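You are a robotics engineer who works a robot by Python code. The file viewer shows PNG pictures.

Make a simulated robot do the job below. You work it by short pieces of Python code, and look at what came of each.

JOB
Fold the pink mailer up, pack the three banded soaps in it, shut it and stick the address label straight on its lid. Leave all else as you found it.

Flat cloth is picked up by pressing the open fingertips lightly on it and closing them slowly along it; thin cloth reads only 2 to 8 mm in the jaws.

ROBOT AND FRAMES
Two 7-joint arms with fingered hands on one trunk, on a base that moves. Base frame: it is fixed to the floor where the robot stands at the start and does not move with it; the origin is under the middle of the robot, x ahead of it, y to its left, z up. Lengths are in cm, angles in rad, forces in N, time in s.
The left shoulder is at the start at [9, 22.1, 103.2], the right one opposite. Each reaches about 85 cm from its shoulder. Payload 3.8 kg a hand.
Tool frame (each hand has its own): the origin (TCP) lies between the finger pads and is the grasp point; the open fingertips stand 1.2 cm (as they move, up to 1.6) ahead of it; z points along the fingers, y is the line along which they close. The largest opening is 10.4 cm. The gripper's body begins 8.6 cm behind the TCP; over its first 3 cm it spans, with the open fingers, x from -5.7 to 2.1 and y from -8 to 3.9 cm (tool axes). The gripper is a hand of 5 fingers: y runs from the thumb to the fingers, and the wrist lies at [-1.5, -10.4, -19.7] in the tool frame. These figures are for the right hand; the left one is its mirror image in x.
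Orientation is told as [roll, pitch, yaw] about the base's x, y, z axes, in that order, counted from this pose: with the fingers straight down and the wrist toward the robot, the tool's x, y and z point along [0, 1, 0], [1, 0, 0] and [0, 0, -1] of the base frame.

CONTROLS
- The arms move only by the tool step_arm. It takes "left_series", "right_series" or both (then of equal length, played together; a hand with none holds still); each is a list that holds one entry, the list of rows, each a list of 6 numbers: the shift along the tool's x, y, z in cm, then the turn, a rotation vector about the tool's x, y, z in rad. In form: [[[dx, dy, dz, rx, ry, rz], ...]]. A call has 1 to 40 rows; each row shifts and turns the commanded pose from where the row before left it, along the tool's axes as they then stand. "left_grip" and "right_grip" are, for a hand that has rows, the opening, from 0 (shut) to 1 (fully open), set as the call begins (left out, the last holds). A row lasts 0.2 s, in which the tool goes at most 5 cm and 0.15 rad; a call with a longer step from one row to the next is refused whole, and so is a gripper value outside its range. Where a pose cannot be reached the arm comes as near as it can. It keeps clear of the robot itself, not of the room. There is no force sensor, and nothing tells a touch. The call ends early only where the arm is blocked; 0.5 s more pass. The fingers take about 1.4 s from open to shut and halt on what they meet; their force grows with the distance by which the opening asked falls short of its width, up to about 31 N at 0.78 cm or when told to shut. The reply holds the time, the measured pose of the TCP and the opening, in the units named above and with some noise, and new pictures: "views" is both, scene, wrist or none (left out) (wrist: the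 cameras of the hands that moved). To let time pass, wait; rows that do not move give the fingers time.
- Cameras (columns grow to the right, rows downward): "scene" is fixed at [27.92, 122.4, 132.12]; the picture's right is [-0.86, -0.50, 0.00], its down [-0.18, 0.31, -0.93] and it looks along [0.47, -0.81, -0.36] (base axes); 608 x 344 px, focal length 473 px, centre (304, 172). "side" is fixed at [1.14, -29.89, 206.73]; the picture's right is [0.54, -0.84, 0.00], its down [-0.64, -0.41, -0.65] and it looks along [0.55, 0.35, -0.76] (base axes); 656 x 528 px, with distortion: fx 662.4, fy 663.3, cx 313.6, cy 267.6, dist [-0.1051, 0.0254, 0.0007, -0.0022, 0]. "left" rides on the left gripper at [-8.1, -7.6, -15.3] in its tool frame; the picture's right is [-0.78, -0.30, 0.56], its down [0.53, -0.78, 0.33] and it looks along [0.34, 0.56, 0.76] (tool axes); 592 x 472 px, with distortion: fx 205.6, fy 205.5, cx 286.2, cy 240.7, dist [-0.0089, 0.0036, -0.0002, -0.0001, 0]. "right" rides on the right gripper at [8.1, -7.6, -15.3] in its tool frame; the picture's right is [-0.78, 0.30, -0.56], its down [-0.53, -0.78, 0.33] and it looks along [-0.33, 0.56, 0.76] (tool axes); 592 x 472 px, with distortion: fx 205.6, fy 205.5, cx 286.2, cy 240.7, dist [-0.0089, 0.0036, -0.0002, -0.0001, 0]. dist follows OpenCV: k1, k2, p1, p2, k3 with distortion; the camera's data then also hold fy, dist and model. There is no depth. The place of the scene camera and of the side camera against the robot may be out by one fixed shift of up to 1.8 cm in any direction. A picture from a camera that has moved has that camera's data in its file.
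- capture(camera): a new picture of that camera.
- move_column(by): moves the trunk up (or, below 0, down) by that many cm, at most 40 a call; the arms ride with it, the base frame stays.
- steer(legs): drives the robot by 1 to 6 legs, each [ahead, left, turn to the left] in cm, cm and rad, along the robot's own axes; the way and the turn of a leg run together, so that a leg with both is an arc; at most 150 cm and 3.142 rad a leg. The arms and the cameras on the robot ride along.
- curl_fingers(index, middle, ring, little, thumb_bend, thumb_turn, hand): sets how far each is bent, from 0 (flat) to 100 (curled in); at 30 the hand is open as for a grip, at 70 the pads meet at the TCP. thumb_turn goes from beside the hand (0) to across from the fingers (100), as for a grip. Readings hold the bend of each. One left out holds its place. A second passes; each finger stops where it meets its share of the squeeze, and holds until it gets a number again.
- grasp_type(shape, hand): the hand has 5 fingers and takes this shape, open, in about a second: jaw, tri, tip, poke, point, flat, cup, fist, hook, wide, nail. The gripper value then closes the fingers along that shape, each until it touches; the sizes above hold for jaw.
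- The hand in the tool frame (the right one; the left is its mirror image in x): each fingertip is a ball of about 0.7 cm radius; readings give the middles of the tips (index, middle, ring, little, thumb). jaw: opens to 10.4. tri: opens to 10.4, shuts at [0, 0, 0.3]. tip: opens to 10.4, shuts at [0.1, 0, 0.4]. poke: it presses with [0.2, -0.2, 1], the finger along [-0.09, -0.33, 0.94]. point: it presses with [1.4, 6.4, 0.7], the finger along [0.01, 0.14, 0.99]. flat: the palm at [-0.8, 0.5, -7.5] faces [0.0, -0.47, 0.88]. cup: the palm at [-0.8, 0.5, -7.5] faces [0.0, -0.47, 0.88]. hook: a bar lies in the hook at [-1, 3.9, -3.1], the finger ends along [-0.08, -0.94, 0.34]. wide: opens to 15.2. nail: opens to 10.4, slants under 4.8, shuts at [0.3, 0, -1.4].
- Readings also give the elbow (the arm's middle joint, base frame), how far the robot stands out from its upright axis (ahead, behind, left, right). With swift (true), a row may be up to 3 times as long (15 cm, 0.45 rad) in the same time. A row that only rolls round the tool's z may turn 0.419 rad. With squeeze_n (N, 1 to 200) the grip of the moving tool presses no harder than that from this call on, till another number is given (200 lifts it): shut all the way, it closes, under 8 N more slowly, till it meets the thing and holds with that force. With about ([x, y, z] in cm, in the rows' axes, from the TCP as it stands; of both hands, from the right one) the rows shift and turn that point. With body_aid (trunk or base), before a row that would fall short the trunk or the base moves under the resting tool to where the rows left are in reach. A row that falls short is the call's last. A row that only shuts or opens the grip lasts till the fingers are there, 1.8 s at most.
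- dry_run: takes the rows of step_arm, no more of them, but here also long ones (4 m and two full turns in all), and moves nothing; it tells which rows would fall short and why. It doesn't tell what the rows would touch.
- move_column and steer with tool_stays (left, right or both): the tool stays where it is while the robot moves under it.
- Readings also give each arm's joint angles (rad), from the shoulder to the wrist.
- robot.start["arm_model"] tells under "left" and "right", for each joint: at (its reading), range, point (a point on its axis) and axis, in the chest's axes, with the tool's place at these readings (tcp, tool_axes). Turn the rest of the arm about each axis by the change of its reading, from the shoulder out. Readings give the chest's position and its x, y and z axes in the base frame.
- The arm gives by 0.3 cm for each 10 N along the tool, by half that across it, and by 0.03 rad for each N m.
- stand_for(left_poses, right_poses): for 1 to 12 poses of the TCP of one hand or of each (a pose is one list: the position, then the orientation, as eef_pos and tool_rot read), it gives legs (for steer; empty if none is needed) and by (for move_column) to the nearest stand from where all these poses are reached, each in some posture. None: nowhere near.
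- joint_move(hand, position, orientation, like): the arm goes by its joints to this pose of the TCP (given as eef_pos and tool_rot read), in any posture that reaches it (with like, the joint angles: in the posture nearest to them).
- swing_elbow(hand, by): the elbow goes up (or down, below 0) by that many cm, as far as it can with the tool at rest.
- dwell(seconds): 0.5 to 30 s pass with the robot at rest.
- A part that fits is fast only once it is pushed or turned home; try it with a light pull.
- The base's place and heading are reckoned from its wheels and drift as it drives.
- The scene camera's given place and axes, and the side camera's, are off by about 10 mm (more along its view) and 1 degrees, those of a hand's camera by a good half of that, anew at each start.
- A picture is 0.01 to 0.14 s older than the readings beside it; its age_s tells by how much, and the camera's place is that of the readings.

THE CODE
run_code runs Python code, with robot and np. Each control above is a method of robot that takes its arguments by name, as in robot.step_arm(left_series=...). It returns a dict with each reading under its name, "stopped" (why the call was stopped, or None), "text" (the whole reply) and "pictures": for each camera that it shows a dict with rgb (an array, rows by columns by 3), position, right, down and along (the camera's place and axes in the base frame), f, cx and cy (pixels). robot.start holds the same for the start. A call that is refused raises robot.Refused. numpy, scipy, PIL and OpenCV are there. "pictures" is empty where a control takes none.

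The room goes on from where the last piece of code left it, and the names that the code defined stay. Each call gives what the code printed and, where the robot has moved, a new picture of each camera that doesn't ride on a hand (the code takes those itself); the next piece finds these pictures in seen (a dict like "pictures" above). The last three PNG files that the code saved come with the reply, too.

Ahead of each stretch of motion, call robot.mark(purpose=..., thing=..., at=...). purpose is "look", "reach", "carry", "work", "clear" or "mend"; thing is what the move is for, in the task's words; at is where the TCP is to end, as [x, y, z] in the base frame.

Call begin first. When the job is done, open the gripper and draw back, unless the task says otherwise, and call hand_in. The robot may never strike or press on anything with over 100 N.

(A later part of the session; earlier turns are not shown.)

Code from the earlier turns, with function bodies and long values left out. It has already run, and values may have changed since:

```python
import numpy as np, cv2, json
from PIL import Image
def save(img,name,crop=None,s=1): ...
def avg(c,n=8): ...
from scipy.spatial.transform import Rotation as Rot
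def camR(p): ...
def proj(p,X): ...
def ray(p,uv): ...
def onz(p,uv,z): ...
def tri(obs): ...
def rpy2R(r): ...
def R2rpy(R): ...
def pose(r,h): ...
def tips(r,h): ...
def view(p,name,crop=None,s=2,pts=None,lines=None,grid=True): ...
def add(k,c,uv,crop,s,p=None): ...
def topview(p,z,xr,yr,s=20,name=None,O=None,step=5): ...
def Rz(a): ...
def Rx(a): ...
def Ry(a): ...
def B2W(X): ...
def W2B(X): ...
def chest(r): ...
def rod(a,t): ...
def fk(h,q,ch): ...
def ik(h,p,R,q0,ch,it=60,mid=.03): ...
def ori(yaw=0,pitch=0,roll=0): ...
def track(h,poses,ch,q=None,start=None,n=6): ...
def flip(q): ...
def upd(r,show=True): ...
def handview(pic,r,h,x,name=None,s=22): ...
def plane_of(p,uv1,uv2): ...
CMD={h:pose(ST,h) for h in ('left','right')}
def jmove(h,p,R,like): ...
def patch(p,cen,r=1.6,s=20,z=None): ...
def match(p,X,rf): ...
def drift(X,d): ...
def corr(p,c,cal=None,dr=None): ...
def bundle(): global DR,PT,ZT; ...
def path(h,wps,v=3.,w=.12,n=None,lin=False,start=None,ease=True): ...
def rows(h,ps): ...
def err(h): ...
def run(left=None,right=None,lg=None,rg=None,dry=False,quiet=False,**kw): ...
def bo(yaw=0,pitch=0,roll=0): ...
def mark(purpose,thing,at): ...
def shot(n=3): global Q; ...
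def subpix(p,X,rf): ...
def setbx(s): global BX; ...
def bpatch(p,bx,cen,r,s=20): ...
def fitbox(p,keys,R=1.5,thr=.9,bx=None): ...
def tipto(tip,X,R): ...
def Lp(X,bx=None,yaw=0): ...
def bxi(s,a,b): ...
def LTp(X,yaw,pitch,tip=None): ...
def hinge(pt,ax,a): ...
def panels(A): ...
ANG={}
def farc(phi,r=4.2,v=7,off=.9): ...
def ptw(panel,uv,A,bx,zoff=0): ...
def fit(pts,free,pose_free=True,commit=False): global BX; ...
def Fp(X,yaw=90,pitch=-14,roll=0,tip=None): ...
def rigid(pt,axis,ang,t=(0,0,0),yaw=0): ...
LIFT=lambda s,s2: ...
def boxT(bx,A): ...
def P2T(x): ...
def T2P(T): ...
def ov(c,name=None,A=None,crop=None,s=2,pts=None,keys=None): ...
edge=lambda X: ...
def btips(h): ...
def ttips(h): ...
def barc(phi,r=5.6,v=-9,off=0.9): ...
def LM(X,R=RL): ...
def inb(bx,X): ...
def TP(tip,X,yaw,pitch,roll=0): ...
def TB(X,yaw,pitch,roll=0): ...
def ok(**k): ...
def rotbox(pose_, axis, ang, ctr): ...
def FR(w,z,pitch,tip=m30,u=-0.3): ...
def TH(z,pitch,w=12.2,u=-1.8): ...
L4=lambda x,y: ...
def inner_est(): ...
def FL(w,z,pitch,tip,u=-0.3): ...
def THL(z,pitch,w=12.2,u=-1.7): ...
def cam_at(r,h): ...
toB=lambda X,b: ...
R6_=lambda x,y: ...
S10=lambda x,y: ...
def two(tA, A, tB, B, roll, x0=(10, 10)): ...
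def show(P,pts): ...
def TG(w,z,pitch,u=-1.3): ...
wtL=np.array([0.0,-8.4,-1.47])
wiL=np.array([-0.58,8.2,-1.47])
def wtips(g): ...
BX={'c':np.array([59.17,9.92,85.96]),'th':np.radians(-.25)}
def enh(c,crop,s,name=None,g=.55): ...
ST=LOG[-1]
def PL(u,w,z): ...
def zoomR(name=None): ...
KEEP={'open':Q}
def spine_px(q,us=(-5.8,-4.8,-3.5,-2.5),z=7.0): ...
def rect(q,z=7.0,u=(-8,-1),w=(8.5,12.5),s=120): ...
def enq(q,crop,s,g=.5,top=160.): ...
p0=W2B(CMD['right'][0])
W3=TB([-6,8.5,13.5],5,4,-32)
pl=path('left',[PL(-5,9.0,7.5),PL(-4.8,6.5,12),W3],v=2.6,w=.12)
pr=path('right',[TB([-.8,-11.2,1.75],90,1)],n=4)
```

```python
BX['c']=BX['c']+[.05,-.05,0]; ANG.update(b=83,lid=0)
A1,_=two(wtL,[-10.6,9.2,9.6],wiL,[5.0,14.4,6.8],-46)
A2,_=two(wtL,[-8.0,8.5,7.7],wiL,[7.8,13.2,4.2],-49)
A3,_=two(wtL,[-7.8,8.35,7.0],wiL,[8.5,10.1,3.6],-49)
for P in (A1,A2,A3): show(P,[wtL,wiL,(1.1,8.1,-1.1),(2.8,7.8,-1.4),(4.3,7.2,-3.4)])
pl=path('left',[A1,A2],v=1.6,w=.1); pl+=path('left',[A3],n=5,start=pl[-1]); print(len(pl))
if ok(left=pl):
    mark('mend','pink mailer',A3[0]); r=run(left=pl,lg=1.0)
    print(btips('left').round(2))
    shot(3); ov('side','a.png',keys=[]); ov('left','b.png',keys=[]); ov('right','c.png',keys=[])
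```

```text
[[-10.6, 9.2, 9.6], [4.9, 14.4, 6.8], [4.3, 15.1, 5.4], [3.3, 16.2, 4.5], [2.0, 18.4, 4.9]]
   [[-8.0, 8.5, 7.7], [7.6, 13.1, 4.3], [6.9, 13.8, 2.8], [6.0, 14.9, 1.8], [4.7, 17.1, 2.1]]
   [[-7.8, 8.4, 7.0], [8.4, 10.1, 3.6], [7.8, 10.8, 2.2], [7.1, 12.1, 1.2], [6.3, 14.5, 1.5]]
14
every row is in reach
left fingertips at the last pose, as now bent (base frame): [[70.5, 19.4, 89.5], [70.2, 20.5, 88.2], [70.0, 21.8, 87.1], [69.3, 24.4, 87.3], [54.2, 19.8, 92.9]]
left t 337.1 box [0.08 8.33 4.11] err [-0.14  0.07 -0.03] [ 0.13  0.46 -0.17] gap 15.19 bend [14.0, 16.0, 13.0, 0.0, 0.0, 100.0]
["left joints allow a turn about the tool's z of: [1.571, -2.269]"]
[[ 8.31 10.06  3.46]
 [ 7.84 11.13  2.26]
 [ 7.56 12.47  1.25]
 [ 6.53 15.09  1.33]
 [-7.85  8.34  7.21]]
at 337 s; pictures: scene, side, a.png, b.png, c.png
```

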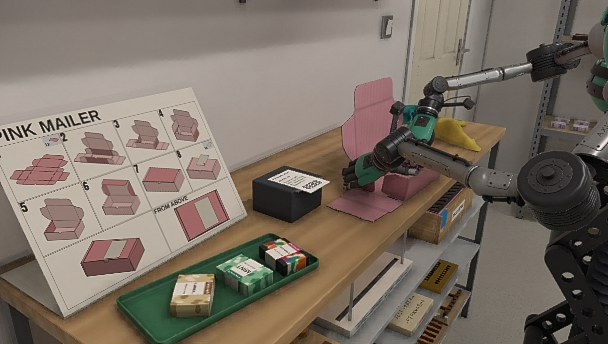

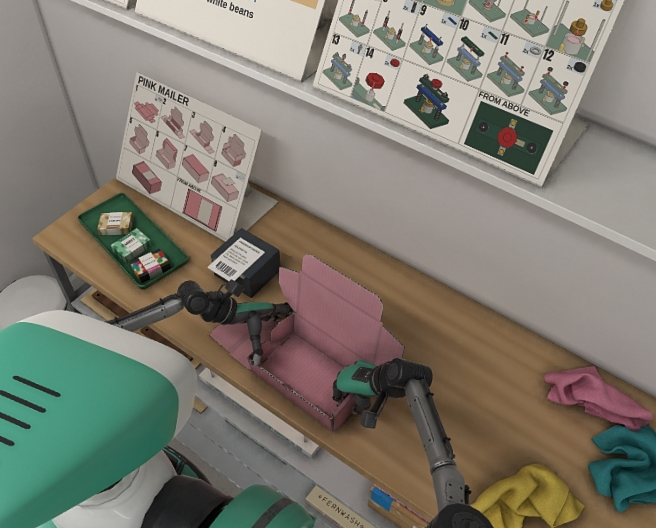

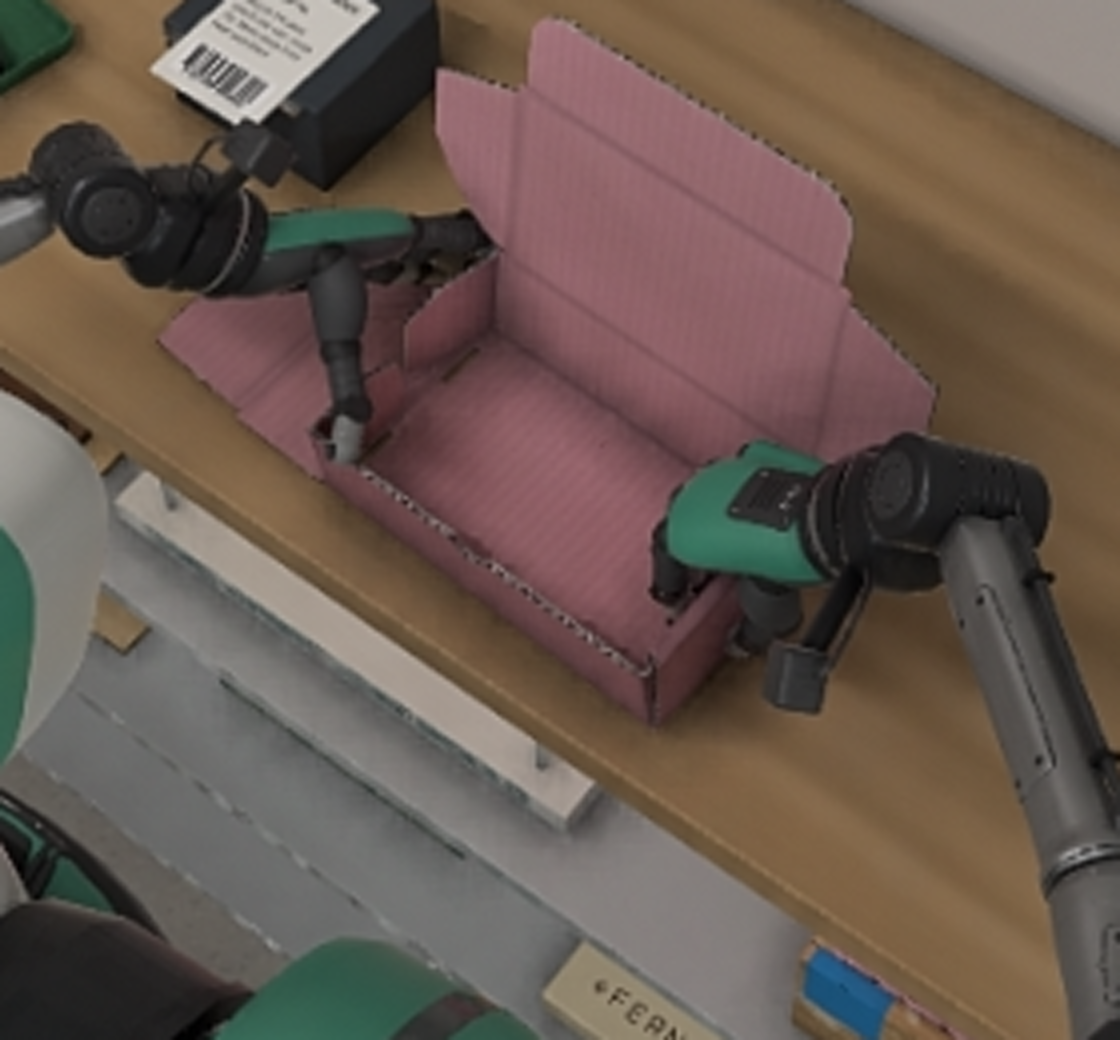

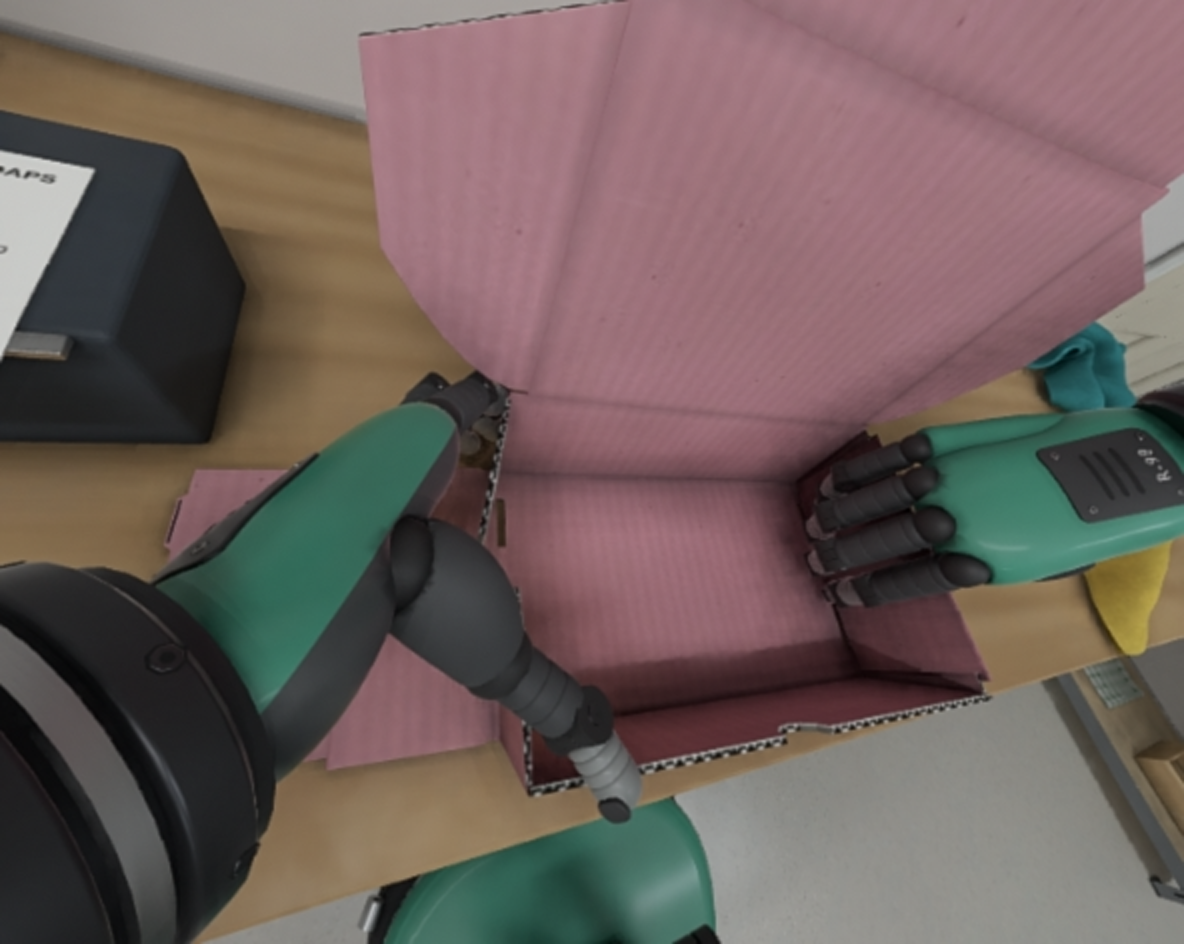

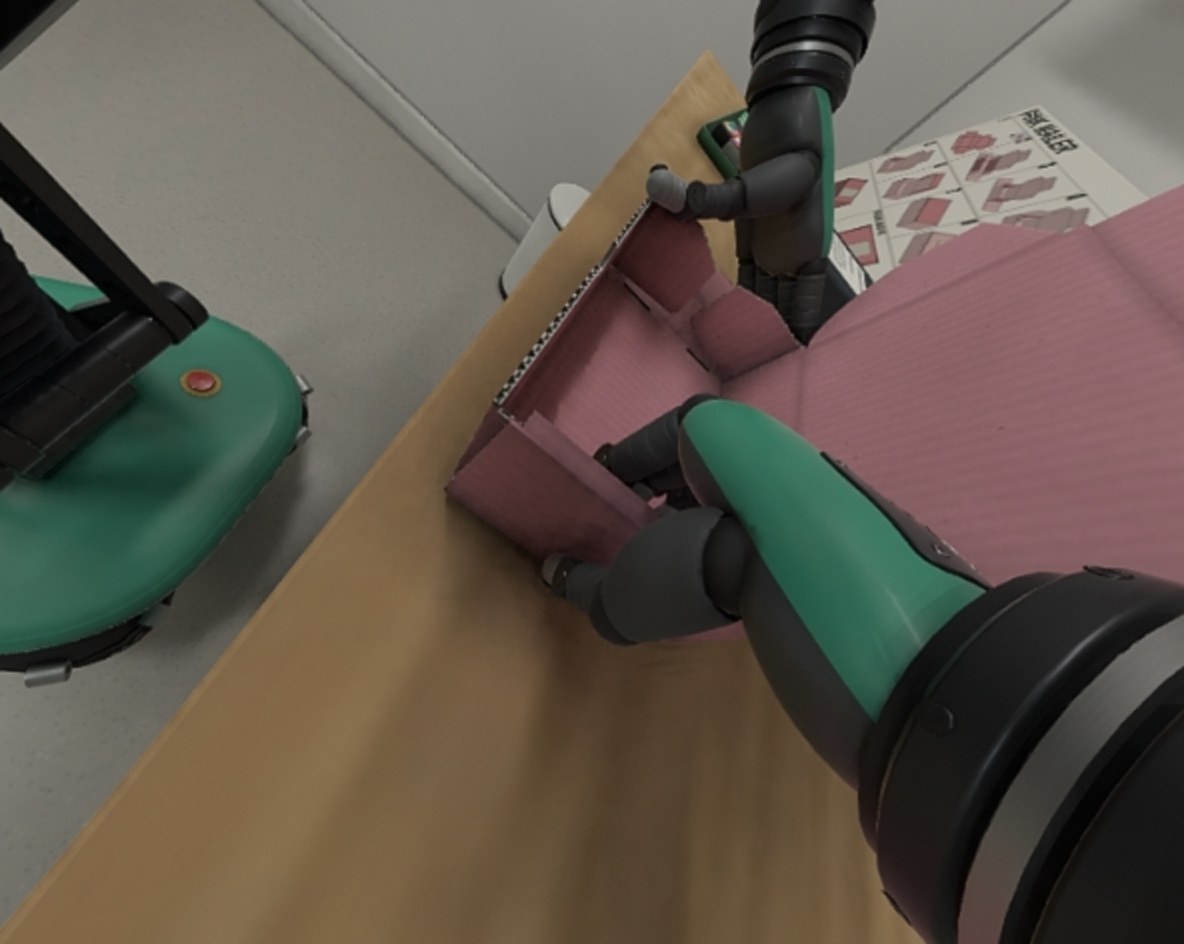

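```python
KEEP['span83']=shot(8)
A4,_=two(wtL,[-7.8,8.35,6.65],wiL,[8.5,10.1,3.6],-49)
pl=path('left',[A4],n=2,ease=False)
pr=[CMD['right']]*3+path('right',[TB([-.6,-10.9,2.35],90,-10)],n=4)
if ok(left=pl,right=pr):
    mark('mend','pink mailer',pr[-1][0]); r=run(left=pl,right=pr,rg=.15)
    tt_,ti_=wtips(.915)
    S5,x=two(tt_,[-7.2,8.35,6.75],ti_,[7.75,10.05,3.7],-49)
    pl=path('left',[S5],n=2,ease=False); pl+=[pl[-1]]*4
    r=run(left=pl,lg=.915)
    print(btips('left').round(2),btips('right').round(2),r['right_finger_gap'])
    shot(3); ANG.update(f=90,b=90); ov('side','a.png'); ov('left','b.png',keys=[]); ov('right','c.png',keys=[])
```

```text
every row is in reach
left fingertips at the last pose, as now bent (base frame): [[70.6, 19.4, 89.5], [70.4, 20.5, 88.2], [70.1, 21.9, 87.1], [69.7, 24.6, 87.3], [54.3, 19.9, 92.8]]
right fingertips at the last pose, as now bent (base frame): [[58.0, 1.1, 88.2], [59.8, 0.8, 88.5], [61.5, 0.4, 88.7], [63.0, 0.1, 89.8], [58.4, -0.8, 88.1]]
left t 339.0 box [0.27 8.3  4.31] err [-0.02  0.01  0.36] [ 0.07  0.95 -0.03] gap 15.19 bend [14.0, 16.0, 13.0, 0.0, 0.0, 100.0]
right t 339.0 box [ -0.74 -10.85   2.36] err [-0.14  0.07  0.01] [0.05 0.16 0.04] gap 2.56 bend [61.0, 61.0, 61.0, 62.0, 60.0, 100.0]
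["left joints allow a turn about the tool's z of: [1.571, -2.269]", "right joints allow a turn about the tool's z of: [0.524, -2.269]"]
left t 340.7 box [0.27 8.89 4.59] err [0.06 0.25 0.22] [-0.04  0.65  0.03] gap 13.29 bend [23.0, 22.0, 23.0, 18.0, 0.0, 100.0]
["left joints allow a turn about the tool's z of: [1.571, -2.269]"]
[[ 7.35 10.01  3.6 ]
 [ 7.1  11.01  2.36]
 [ 6.38 12.02  1.37]
 [ 5.61 14.44  1.57]
 [-6.6   8.07  7.13]] [[ -1.25  -9.03   2.35]
 [  0.33  -9.     2.29]
 [  1.96  -8.98   2.57]
 [  3.62  -9.11   3.88]
 [ -0.76 -12.66   1.67]] 2.61
at 341 s; pictures: scene, side, a.png, b.png, c.png
```

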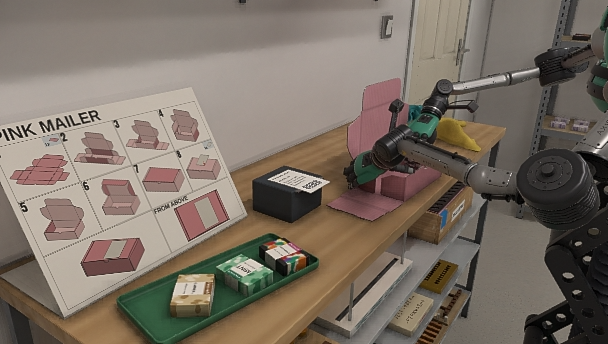

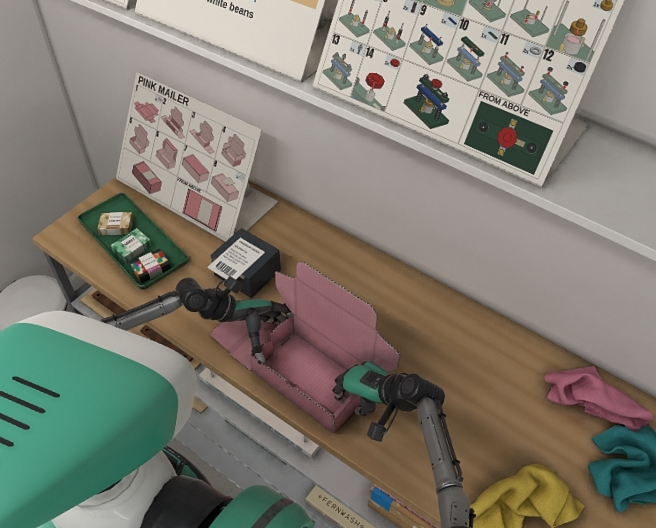

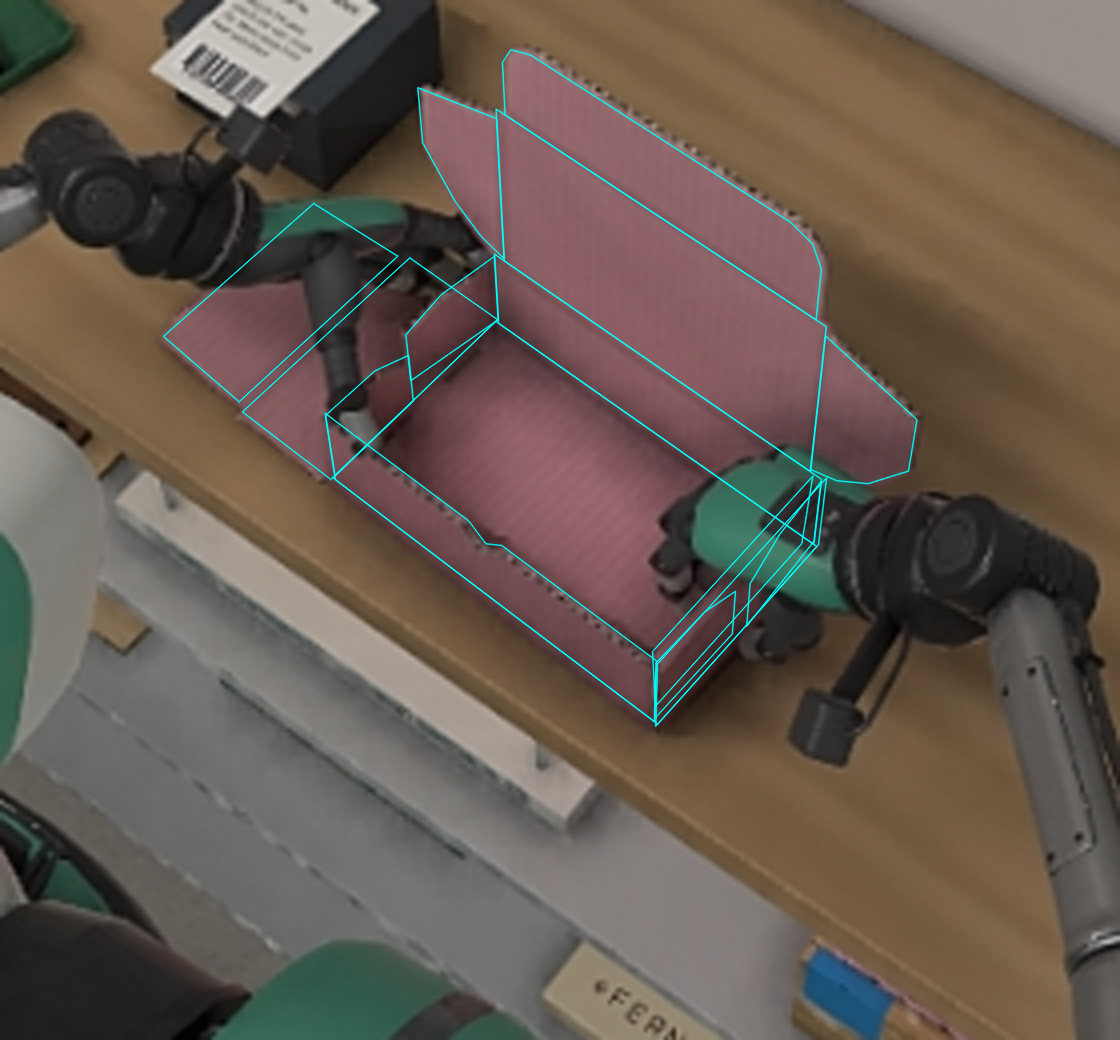

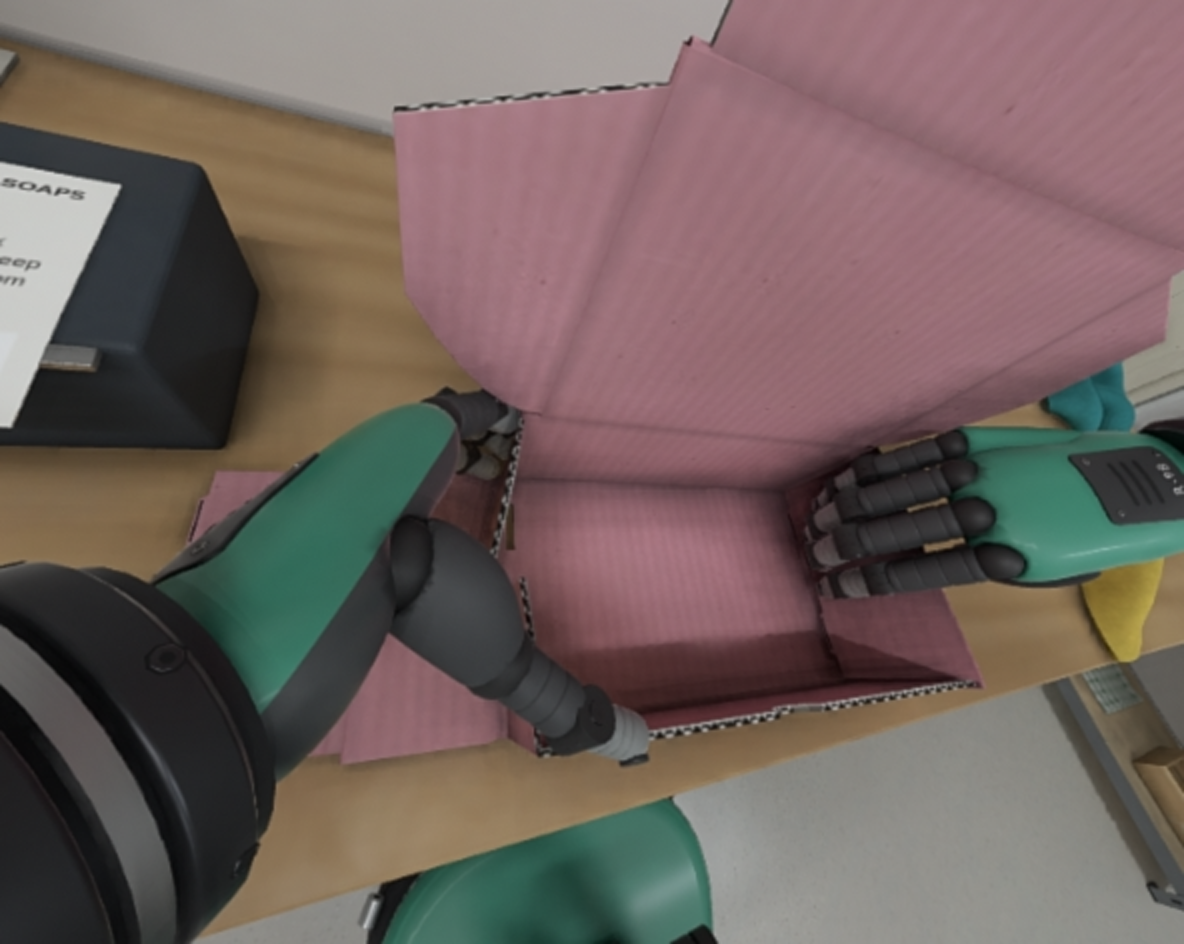

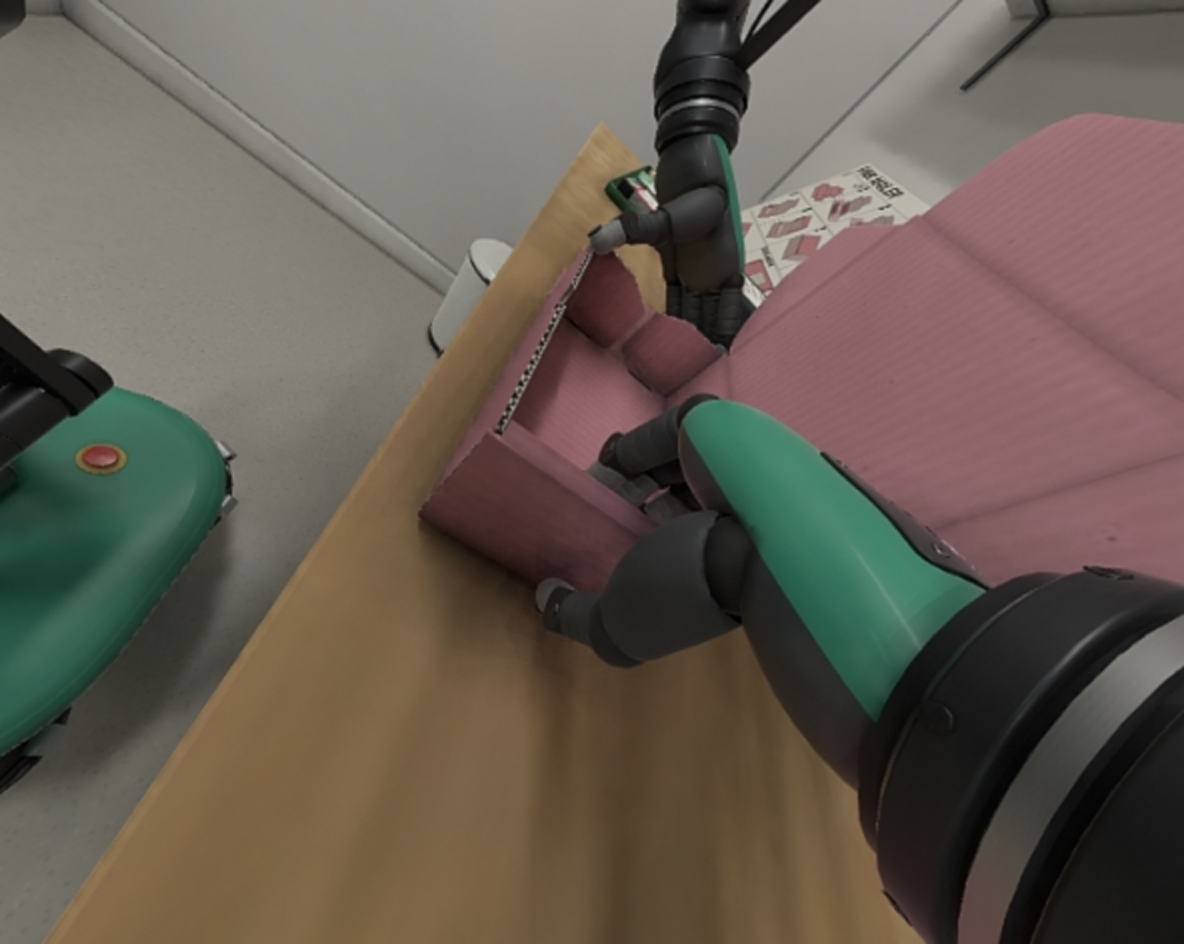

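```python
def lz(k,s=9): return enq(KEEP[k]['left'],(392,270,500,350),s,.6,150)
KEEP['o2']=shot(8)
mark('work','pink mailer',CMD['right'][0]); r=run(right=[CMD['right']]*8,rg=0)
print(btips('right').round(2),(ttips('right')[:3,1]-ttips('right')[4,1]))
KEEP['c2']=shot(12)
t=btips('right'); ctr=t[4]+[0,.55,0]
def about(P,ctr,deg,dz=0,dv=0):
    p,R=rotbox(P,[1,0,0],deg,ctr); return (p+Rz(BX['th'])@np.array([0,dv,dz]),R)
P=about(CMD['right'],ctr,-24,-.5); print(W2B(P[0]),np.degrees(Rot.from_matrix(P[1].T@bo(90,14)).as_rotvec()))
pr=path('right',[about(CMD['right'],ctr,-a,-.5*min(1,a/8)) for a in (8,16,24)],w=.06); print(len(pr))
if ok(right=pr):
    r=run(right=pr+[pr[-1]])
    print(btips('right').round(2),(ttips('right')[:3,1]-ttips('right')[4,1]),err('left'))
    KEEP['t2']=shot(12)
    Image.fromarray(np.concatenate([lz(k,6) for k in('span83','o2')],1)).save('c.png')
    Image.fromarray(np.concatenate([lz(k) for k in('c2','t2')],0)).save('a.png'); ov('right','b.png',keys=[])
```

```text
right t 343.1 box [ -0.74 -11.17   2.26] err [-0.18 -0.25 -0.09] [-0.45  0.35  0.23] gap 1.44 bend [70.0, 68.0, 67.0, 66.0, 66.0, 100.0]
["right joints allow a turn about the tool's z of: [0.524, -2.269]"]
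[[ -1.24 -10.09   2.21]
 [  0.36 -10.01   2.39]
 [  2.02 -10.01   2.6 ]
 [  3.55  -9.96   3.61]
 [ -0.71 -11.84   2.22]] [1.73 1.83 1.86]
[ -0.6  -10.88   1.68] [ 0.  0. -0.]
8
every row is in reach
right fingertips at the last pose, as now bent (base frame): [[58.3, 1.0, 87.3], [59.9, 0.9, 87.3], [61.6, 0.7, 87.5], [63.1, 1.0, 88.5], [58.6, -0.7, 87.9]]
right t 345.0 box [ -0.64 -11.03   2.05] err [-0.06 -0.14  0.37] [0.29 0.3  0.16] gap 1.35 bend [71.0, 70.0, 70.0, 68.0, 66.0, 100.0]
["right joints allow a turn about the tool's z of: [3.665, -1.571]"]
[[ -1.12 -10.09   1.68]
 [  0.49 -10.06   1.77]
 [  2.13 -10.01   1.94]
 [  3.58  -9.4    2.95]
 [ -0.55 -11.92   2.23]] [1.91 1.91 1.91] (array([0.17, 0.28, 0.16]), array([0.  , 0.01, 0.01]))
at 345 s; pictures: scene, side, c.png, a.png, b.png
```

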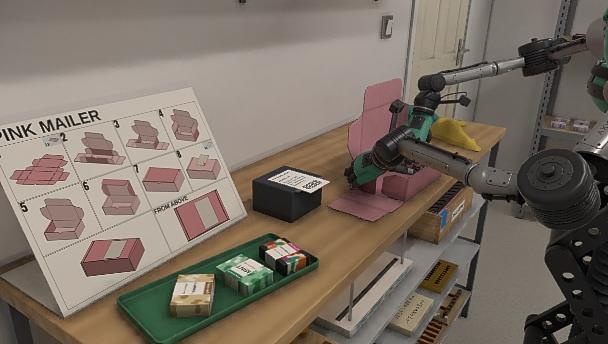

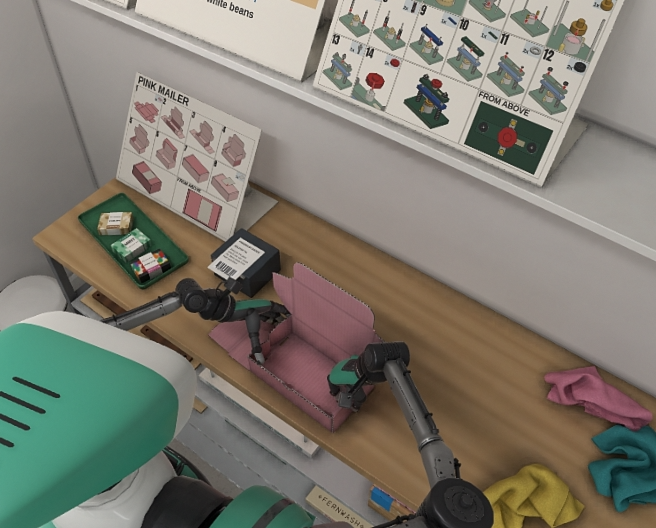

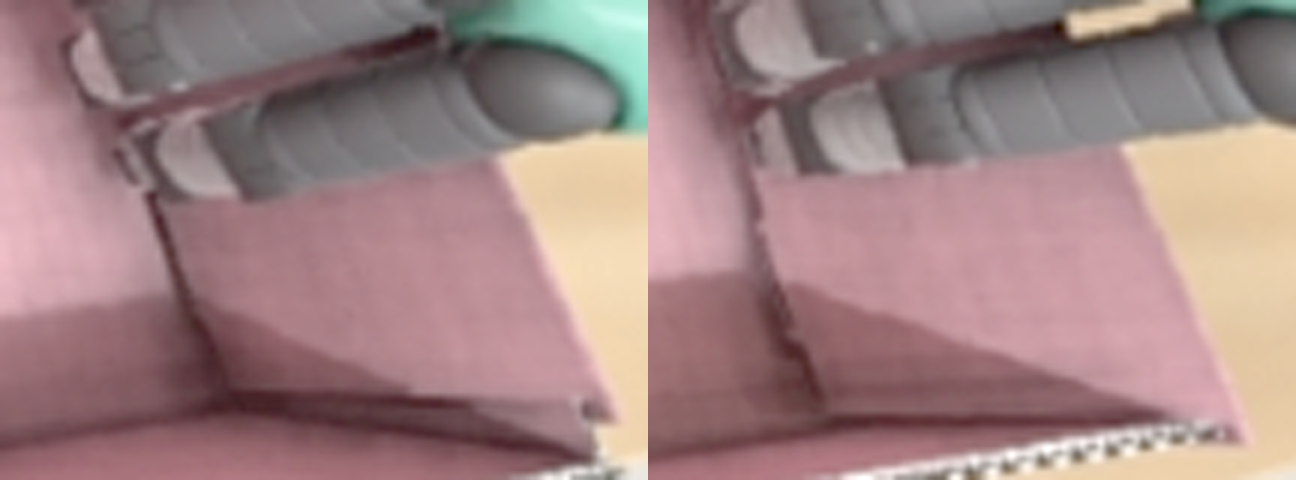

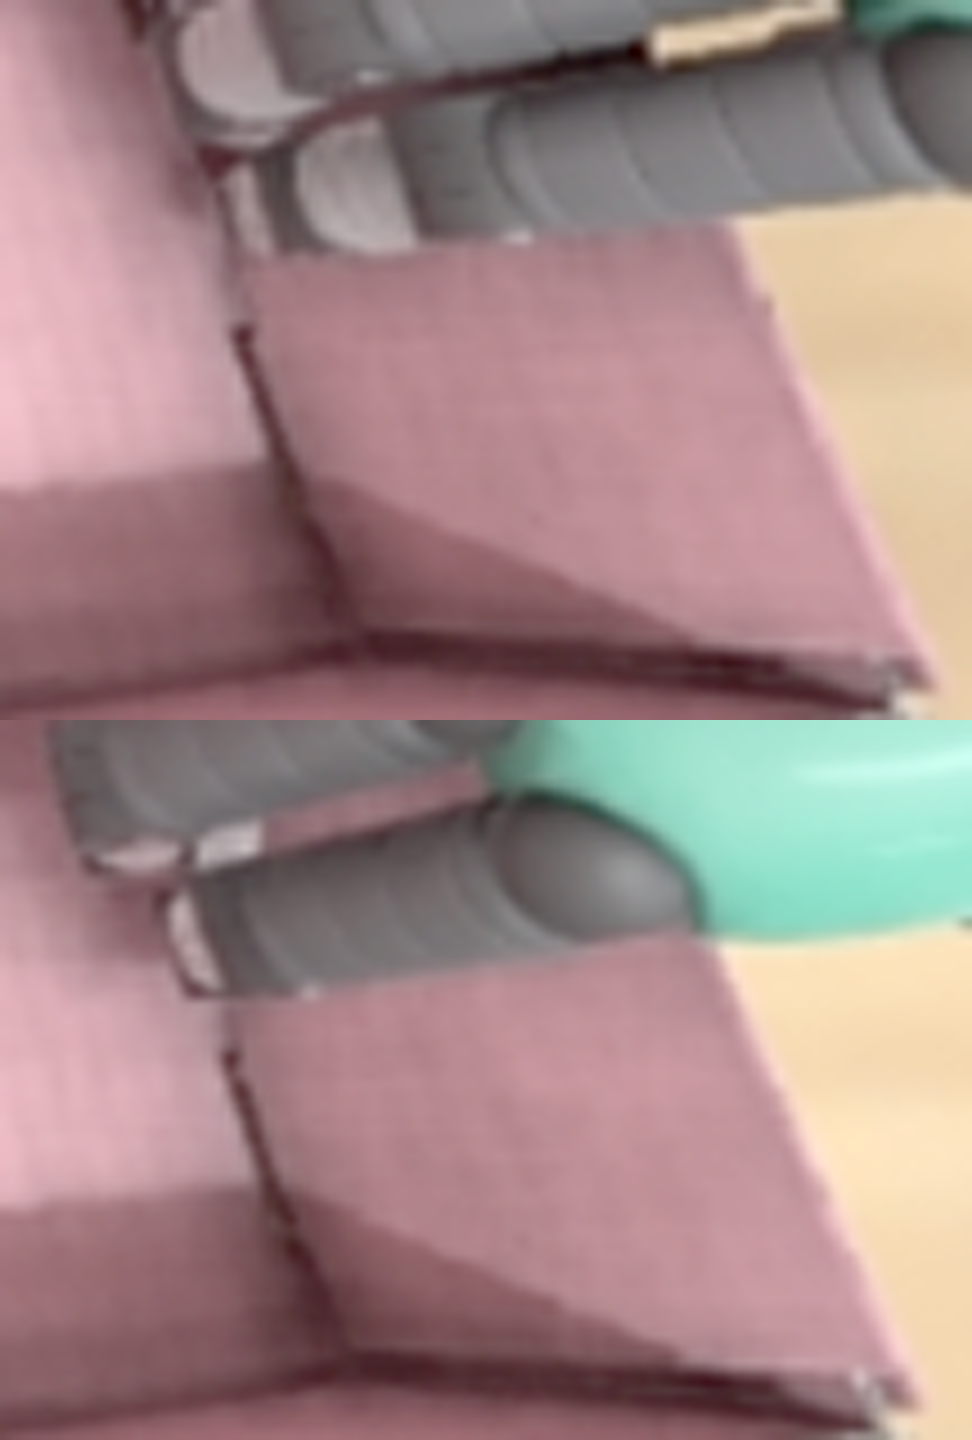

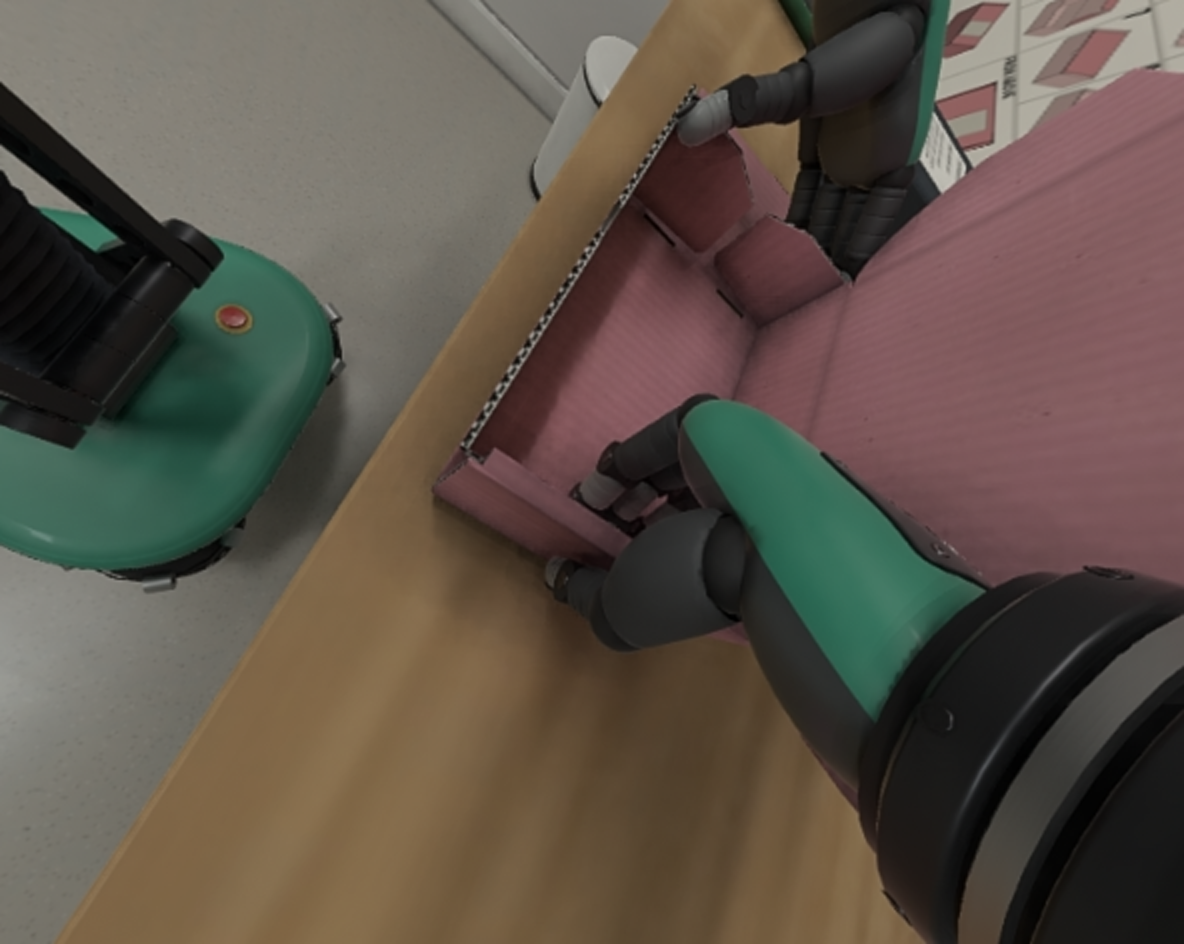

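```python
ANG.update(f=86,b=90); ov('side','a.png'); ov('left','b.png'); ov('right','c.png')
print(btips('left').round(2),ST['left_finger_gap'],ttips('left'))
```

```text
[[ 7.51 10.02  3.55]
 [ 6.87 10.86  2.29]
 [ 6.03 11.84  1.17]
 [ 5.39 14.27  1.42]
 [-6.68  8.13  7.1 ]] 13.04 [[-0.52  7.25 -0.52]
 [ 1.1   7.04 -0.33]
 [ 2.76  6.63 -0.33]
 [ 4.27  6.3  -2.32]
 [-0.48 -7.5  -0.72]]
at 345 s; pictures: a.png, b.png, c.png
```

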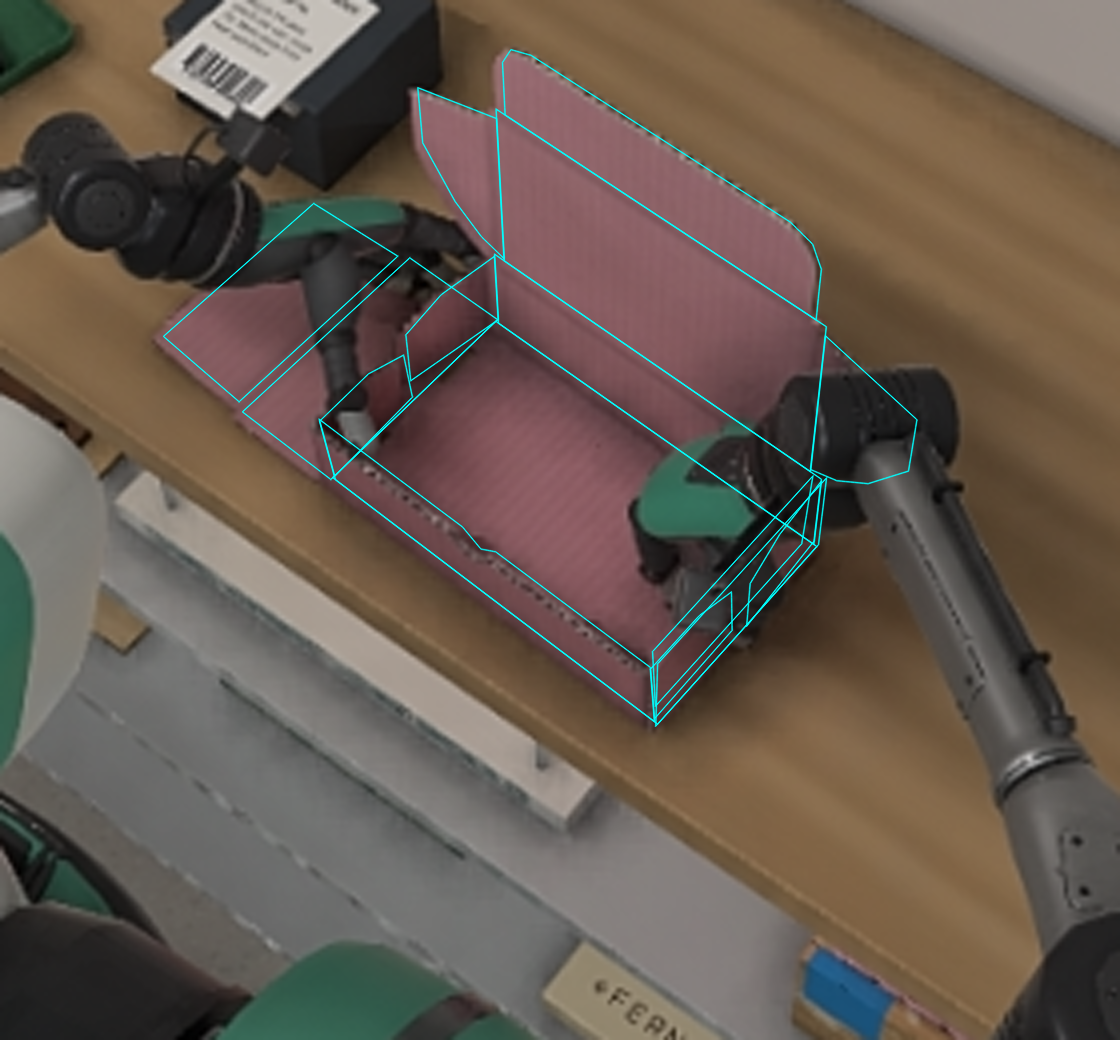

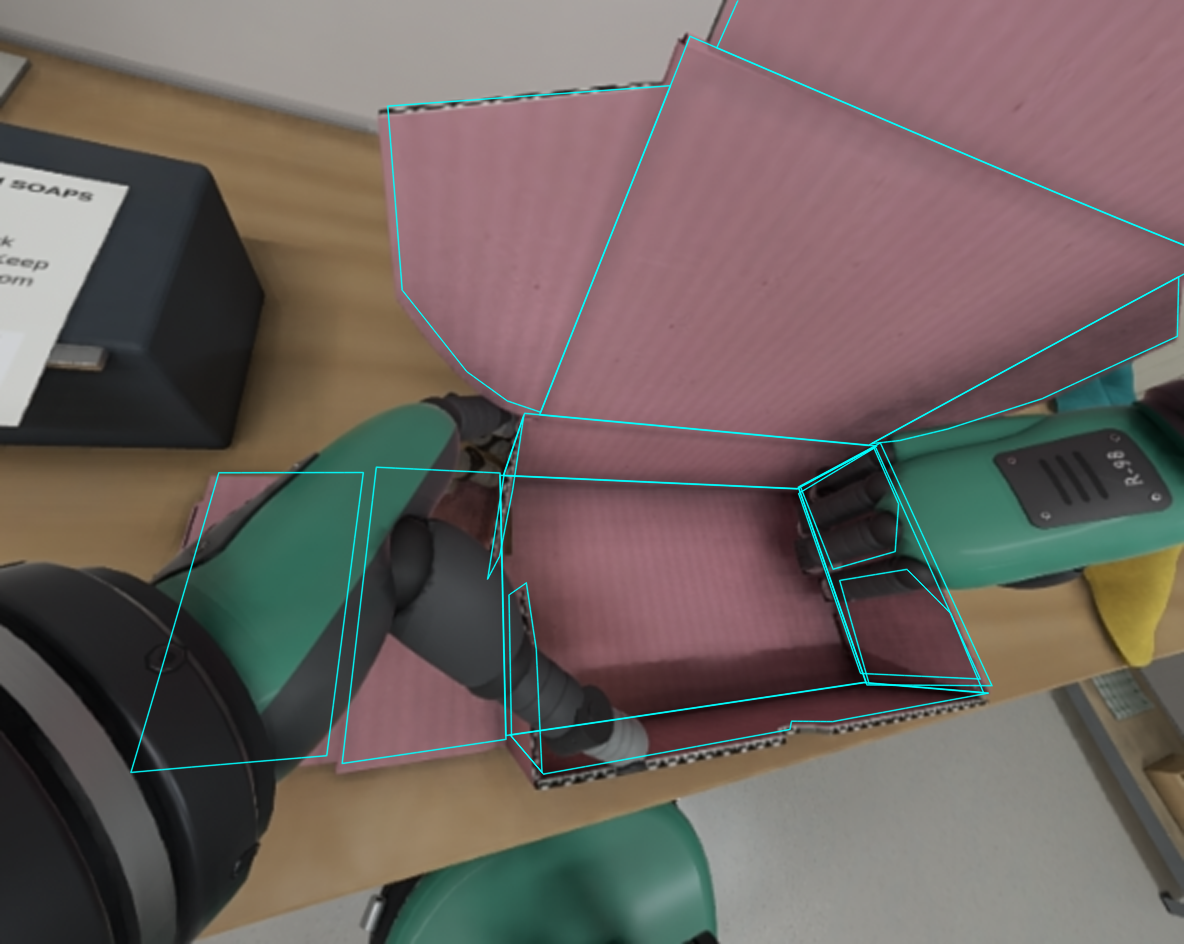

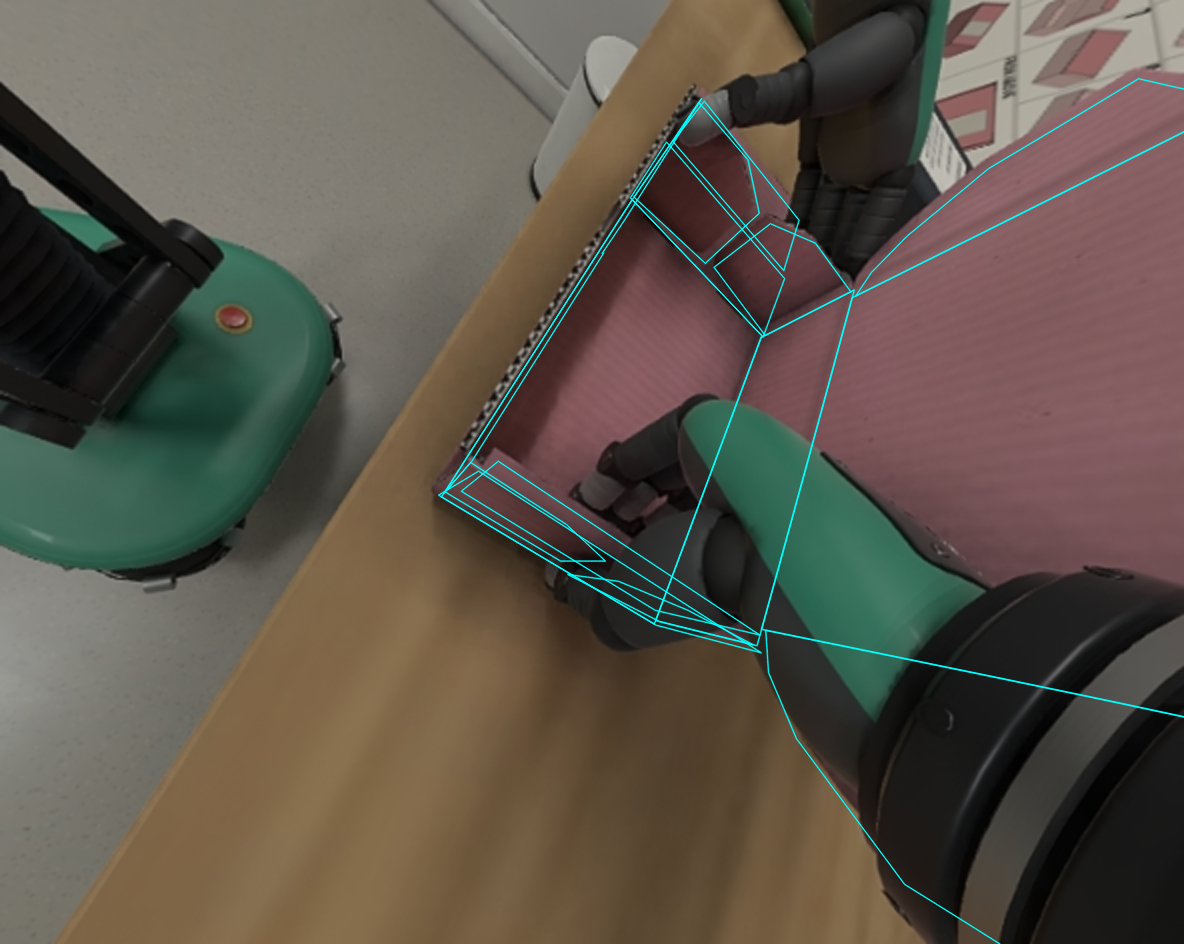

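```python
BX['c']=B2W([-.25,.3,0])
tt_,ti_=wtips(.875)
B1,_=two(tt_,[-6.6,8.2,8.1],ti_,[7.9,10.0,3.6],-49)
pl=path('left',[B1],n=3,ease=False)
mark('mend','pink mailer',B1[0]); r=run(left=pl)
tt_,ti_=wtips(.985)
B2,_=two(tt_,[-7.75,8.35,7.8],ti_,[8.1,10.05,3.6],-49)
B3,_=two(tt_,[-7.9,8.35,6.6],ti_,[8.1,10.05,3.65],-49)
for P in (B2,B3): show(P,[tt_,ti_])
pl=path('left',[B2],n=3,ease=False); pl+=[pl[-1]]+path('left',[B3],n=3,ease=False,start=pl[-1])
r=run(left=pl,lg=.985); print(btips('left').round(2))
shot(2); ov('side','a.png',keys=[]); ov('left','b.png',keys=[]); ov('right','c.png',keys=[])
```

```text
left t 346.1 box [0.22 8.72 5.07] err [-0.08  0.08 -0.15] [ 0.18 -0.14  0.13] gap 14.26 bend [18.0, 19.0, 16.0, 8.0, 0.0, 100.0]
["left joints allow a turn about the tool's z of: [1.745, -2.094]"]
   [[-7.7, 8.3, 7.8], [8.0, 10.0, 3.6]]
   [[-7.9, 8.3, 6.6], [8.2, 10.1, 3.6]]
left t 348.0 box [0.13 8.43 4.19] err [0.05 0.09 0.18] [0.35 0.51 0.23] gap 15.1 bend [15.0, 17.0, 14.0, 1.0, 0.0, 100.0]
["left joints allow a turn about the tool's z of: [1.745, -2.443]"]
[[ 8.21 10.11  3.78]
 [ 7.83 11.07  2.31]
 [ 7.47 12.51  1.39]
 [ 6.63 15.17  1.61]
 [-7.9   8.36  7.13]]
at 348 s; pictures: scene, side, a.png, b.png, c.png
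```

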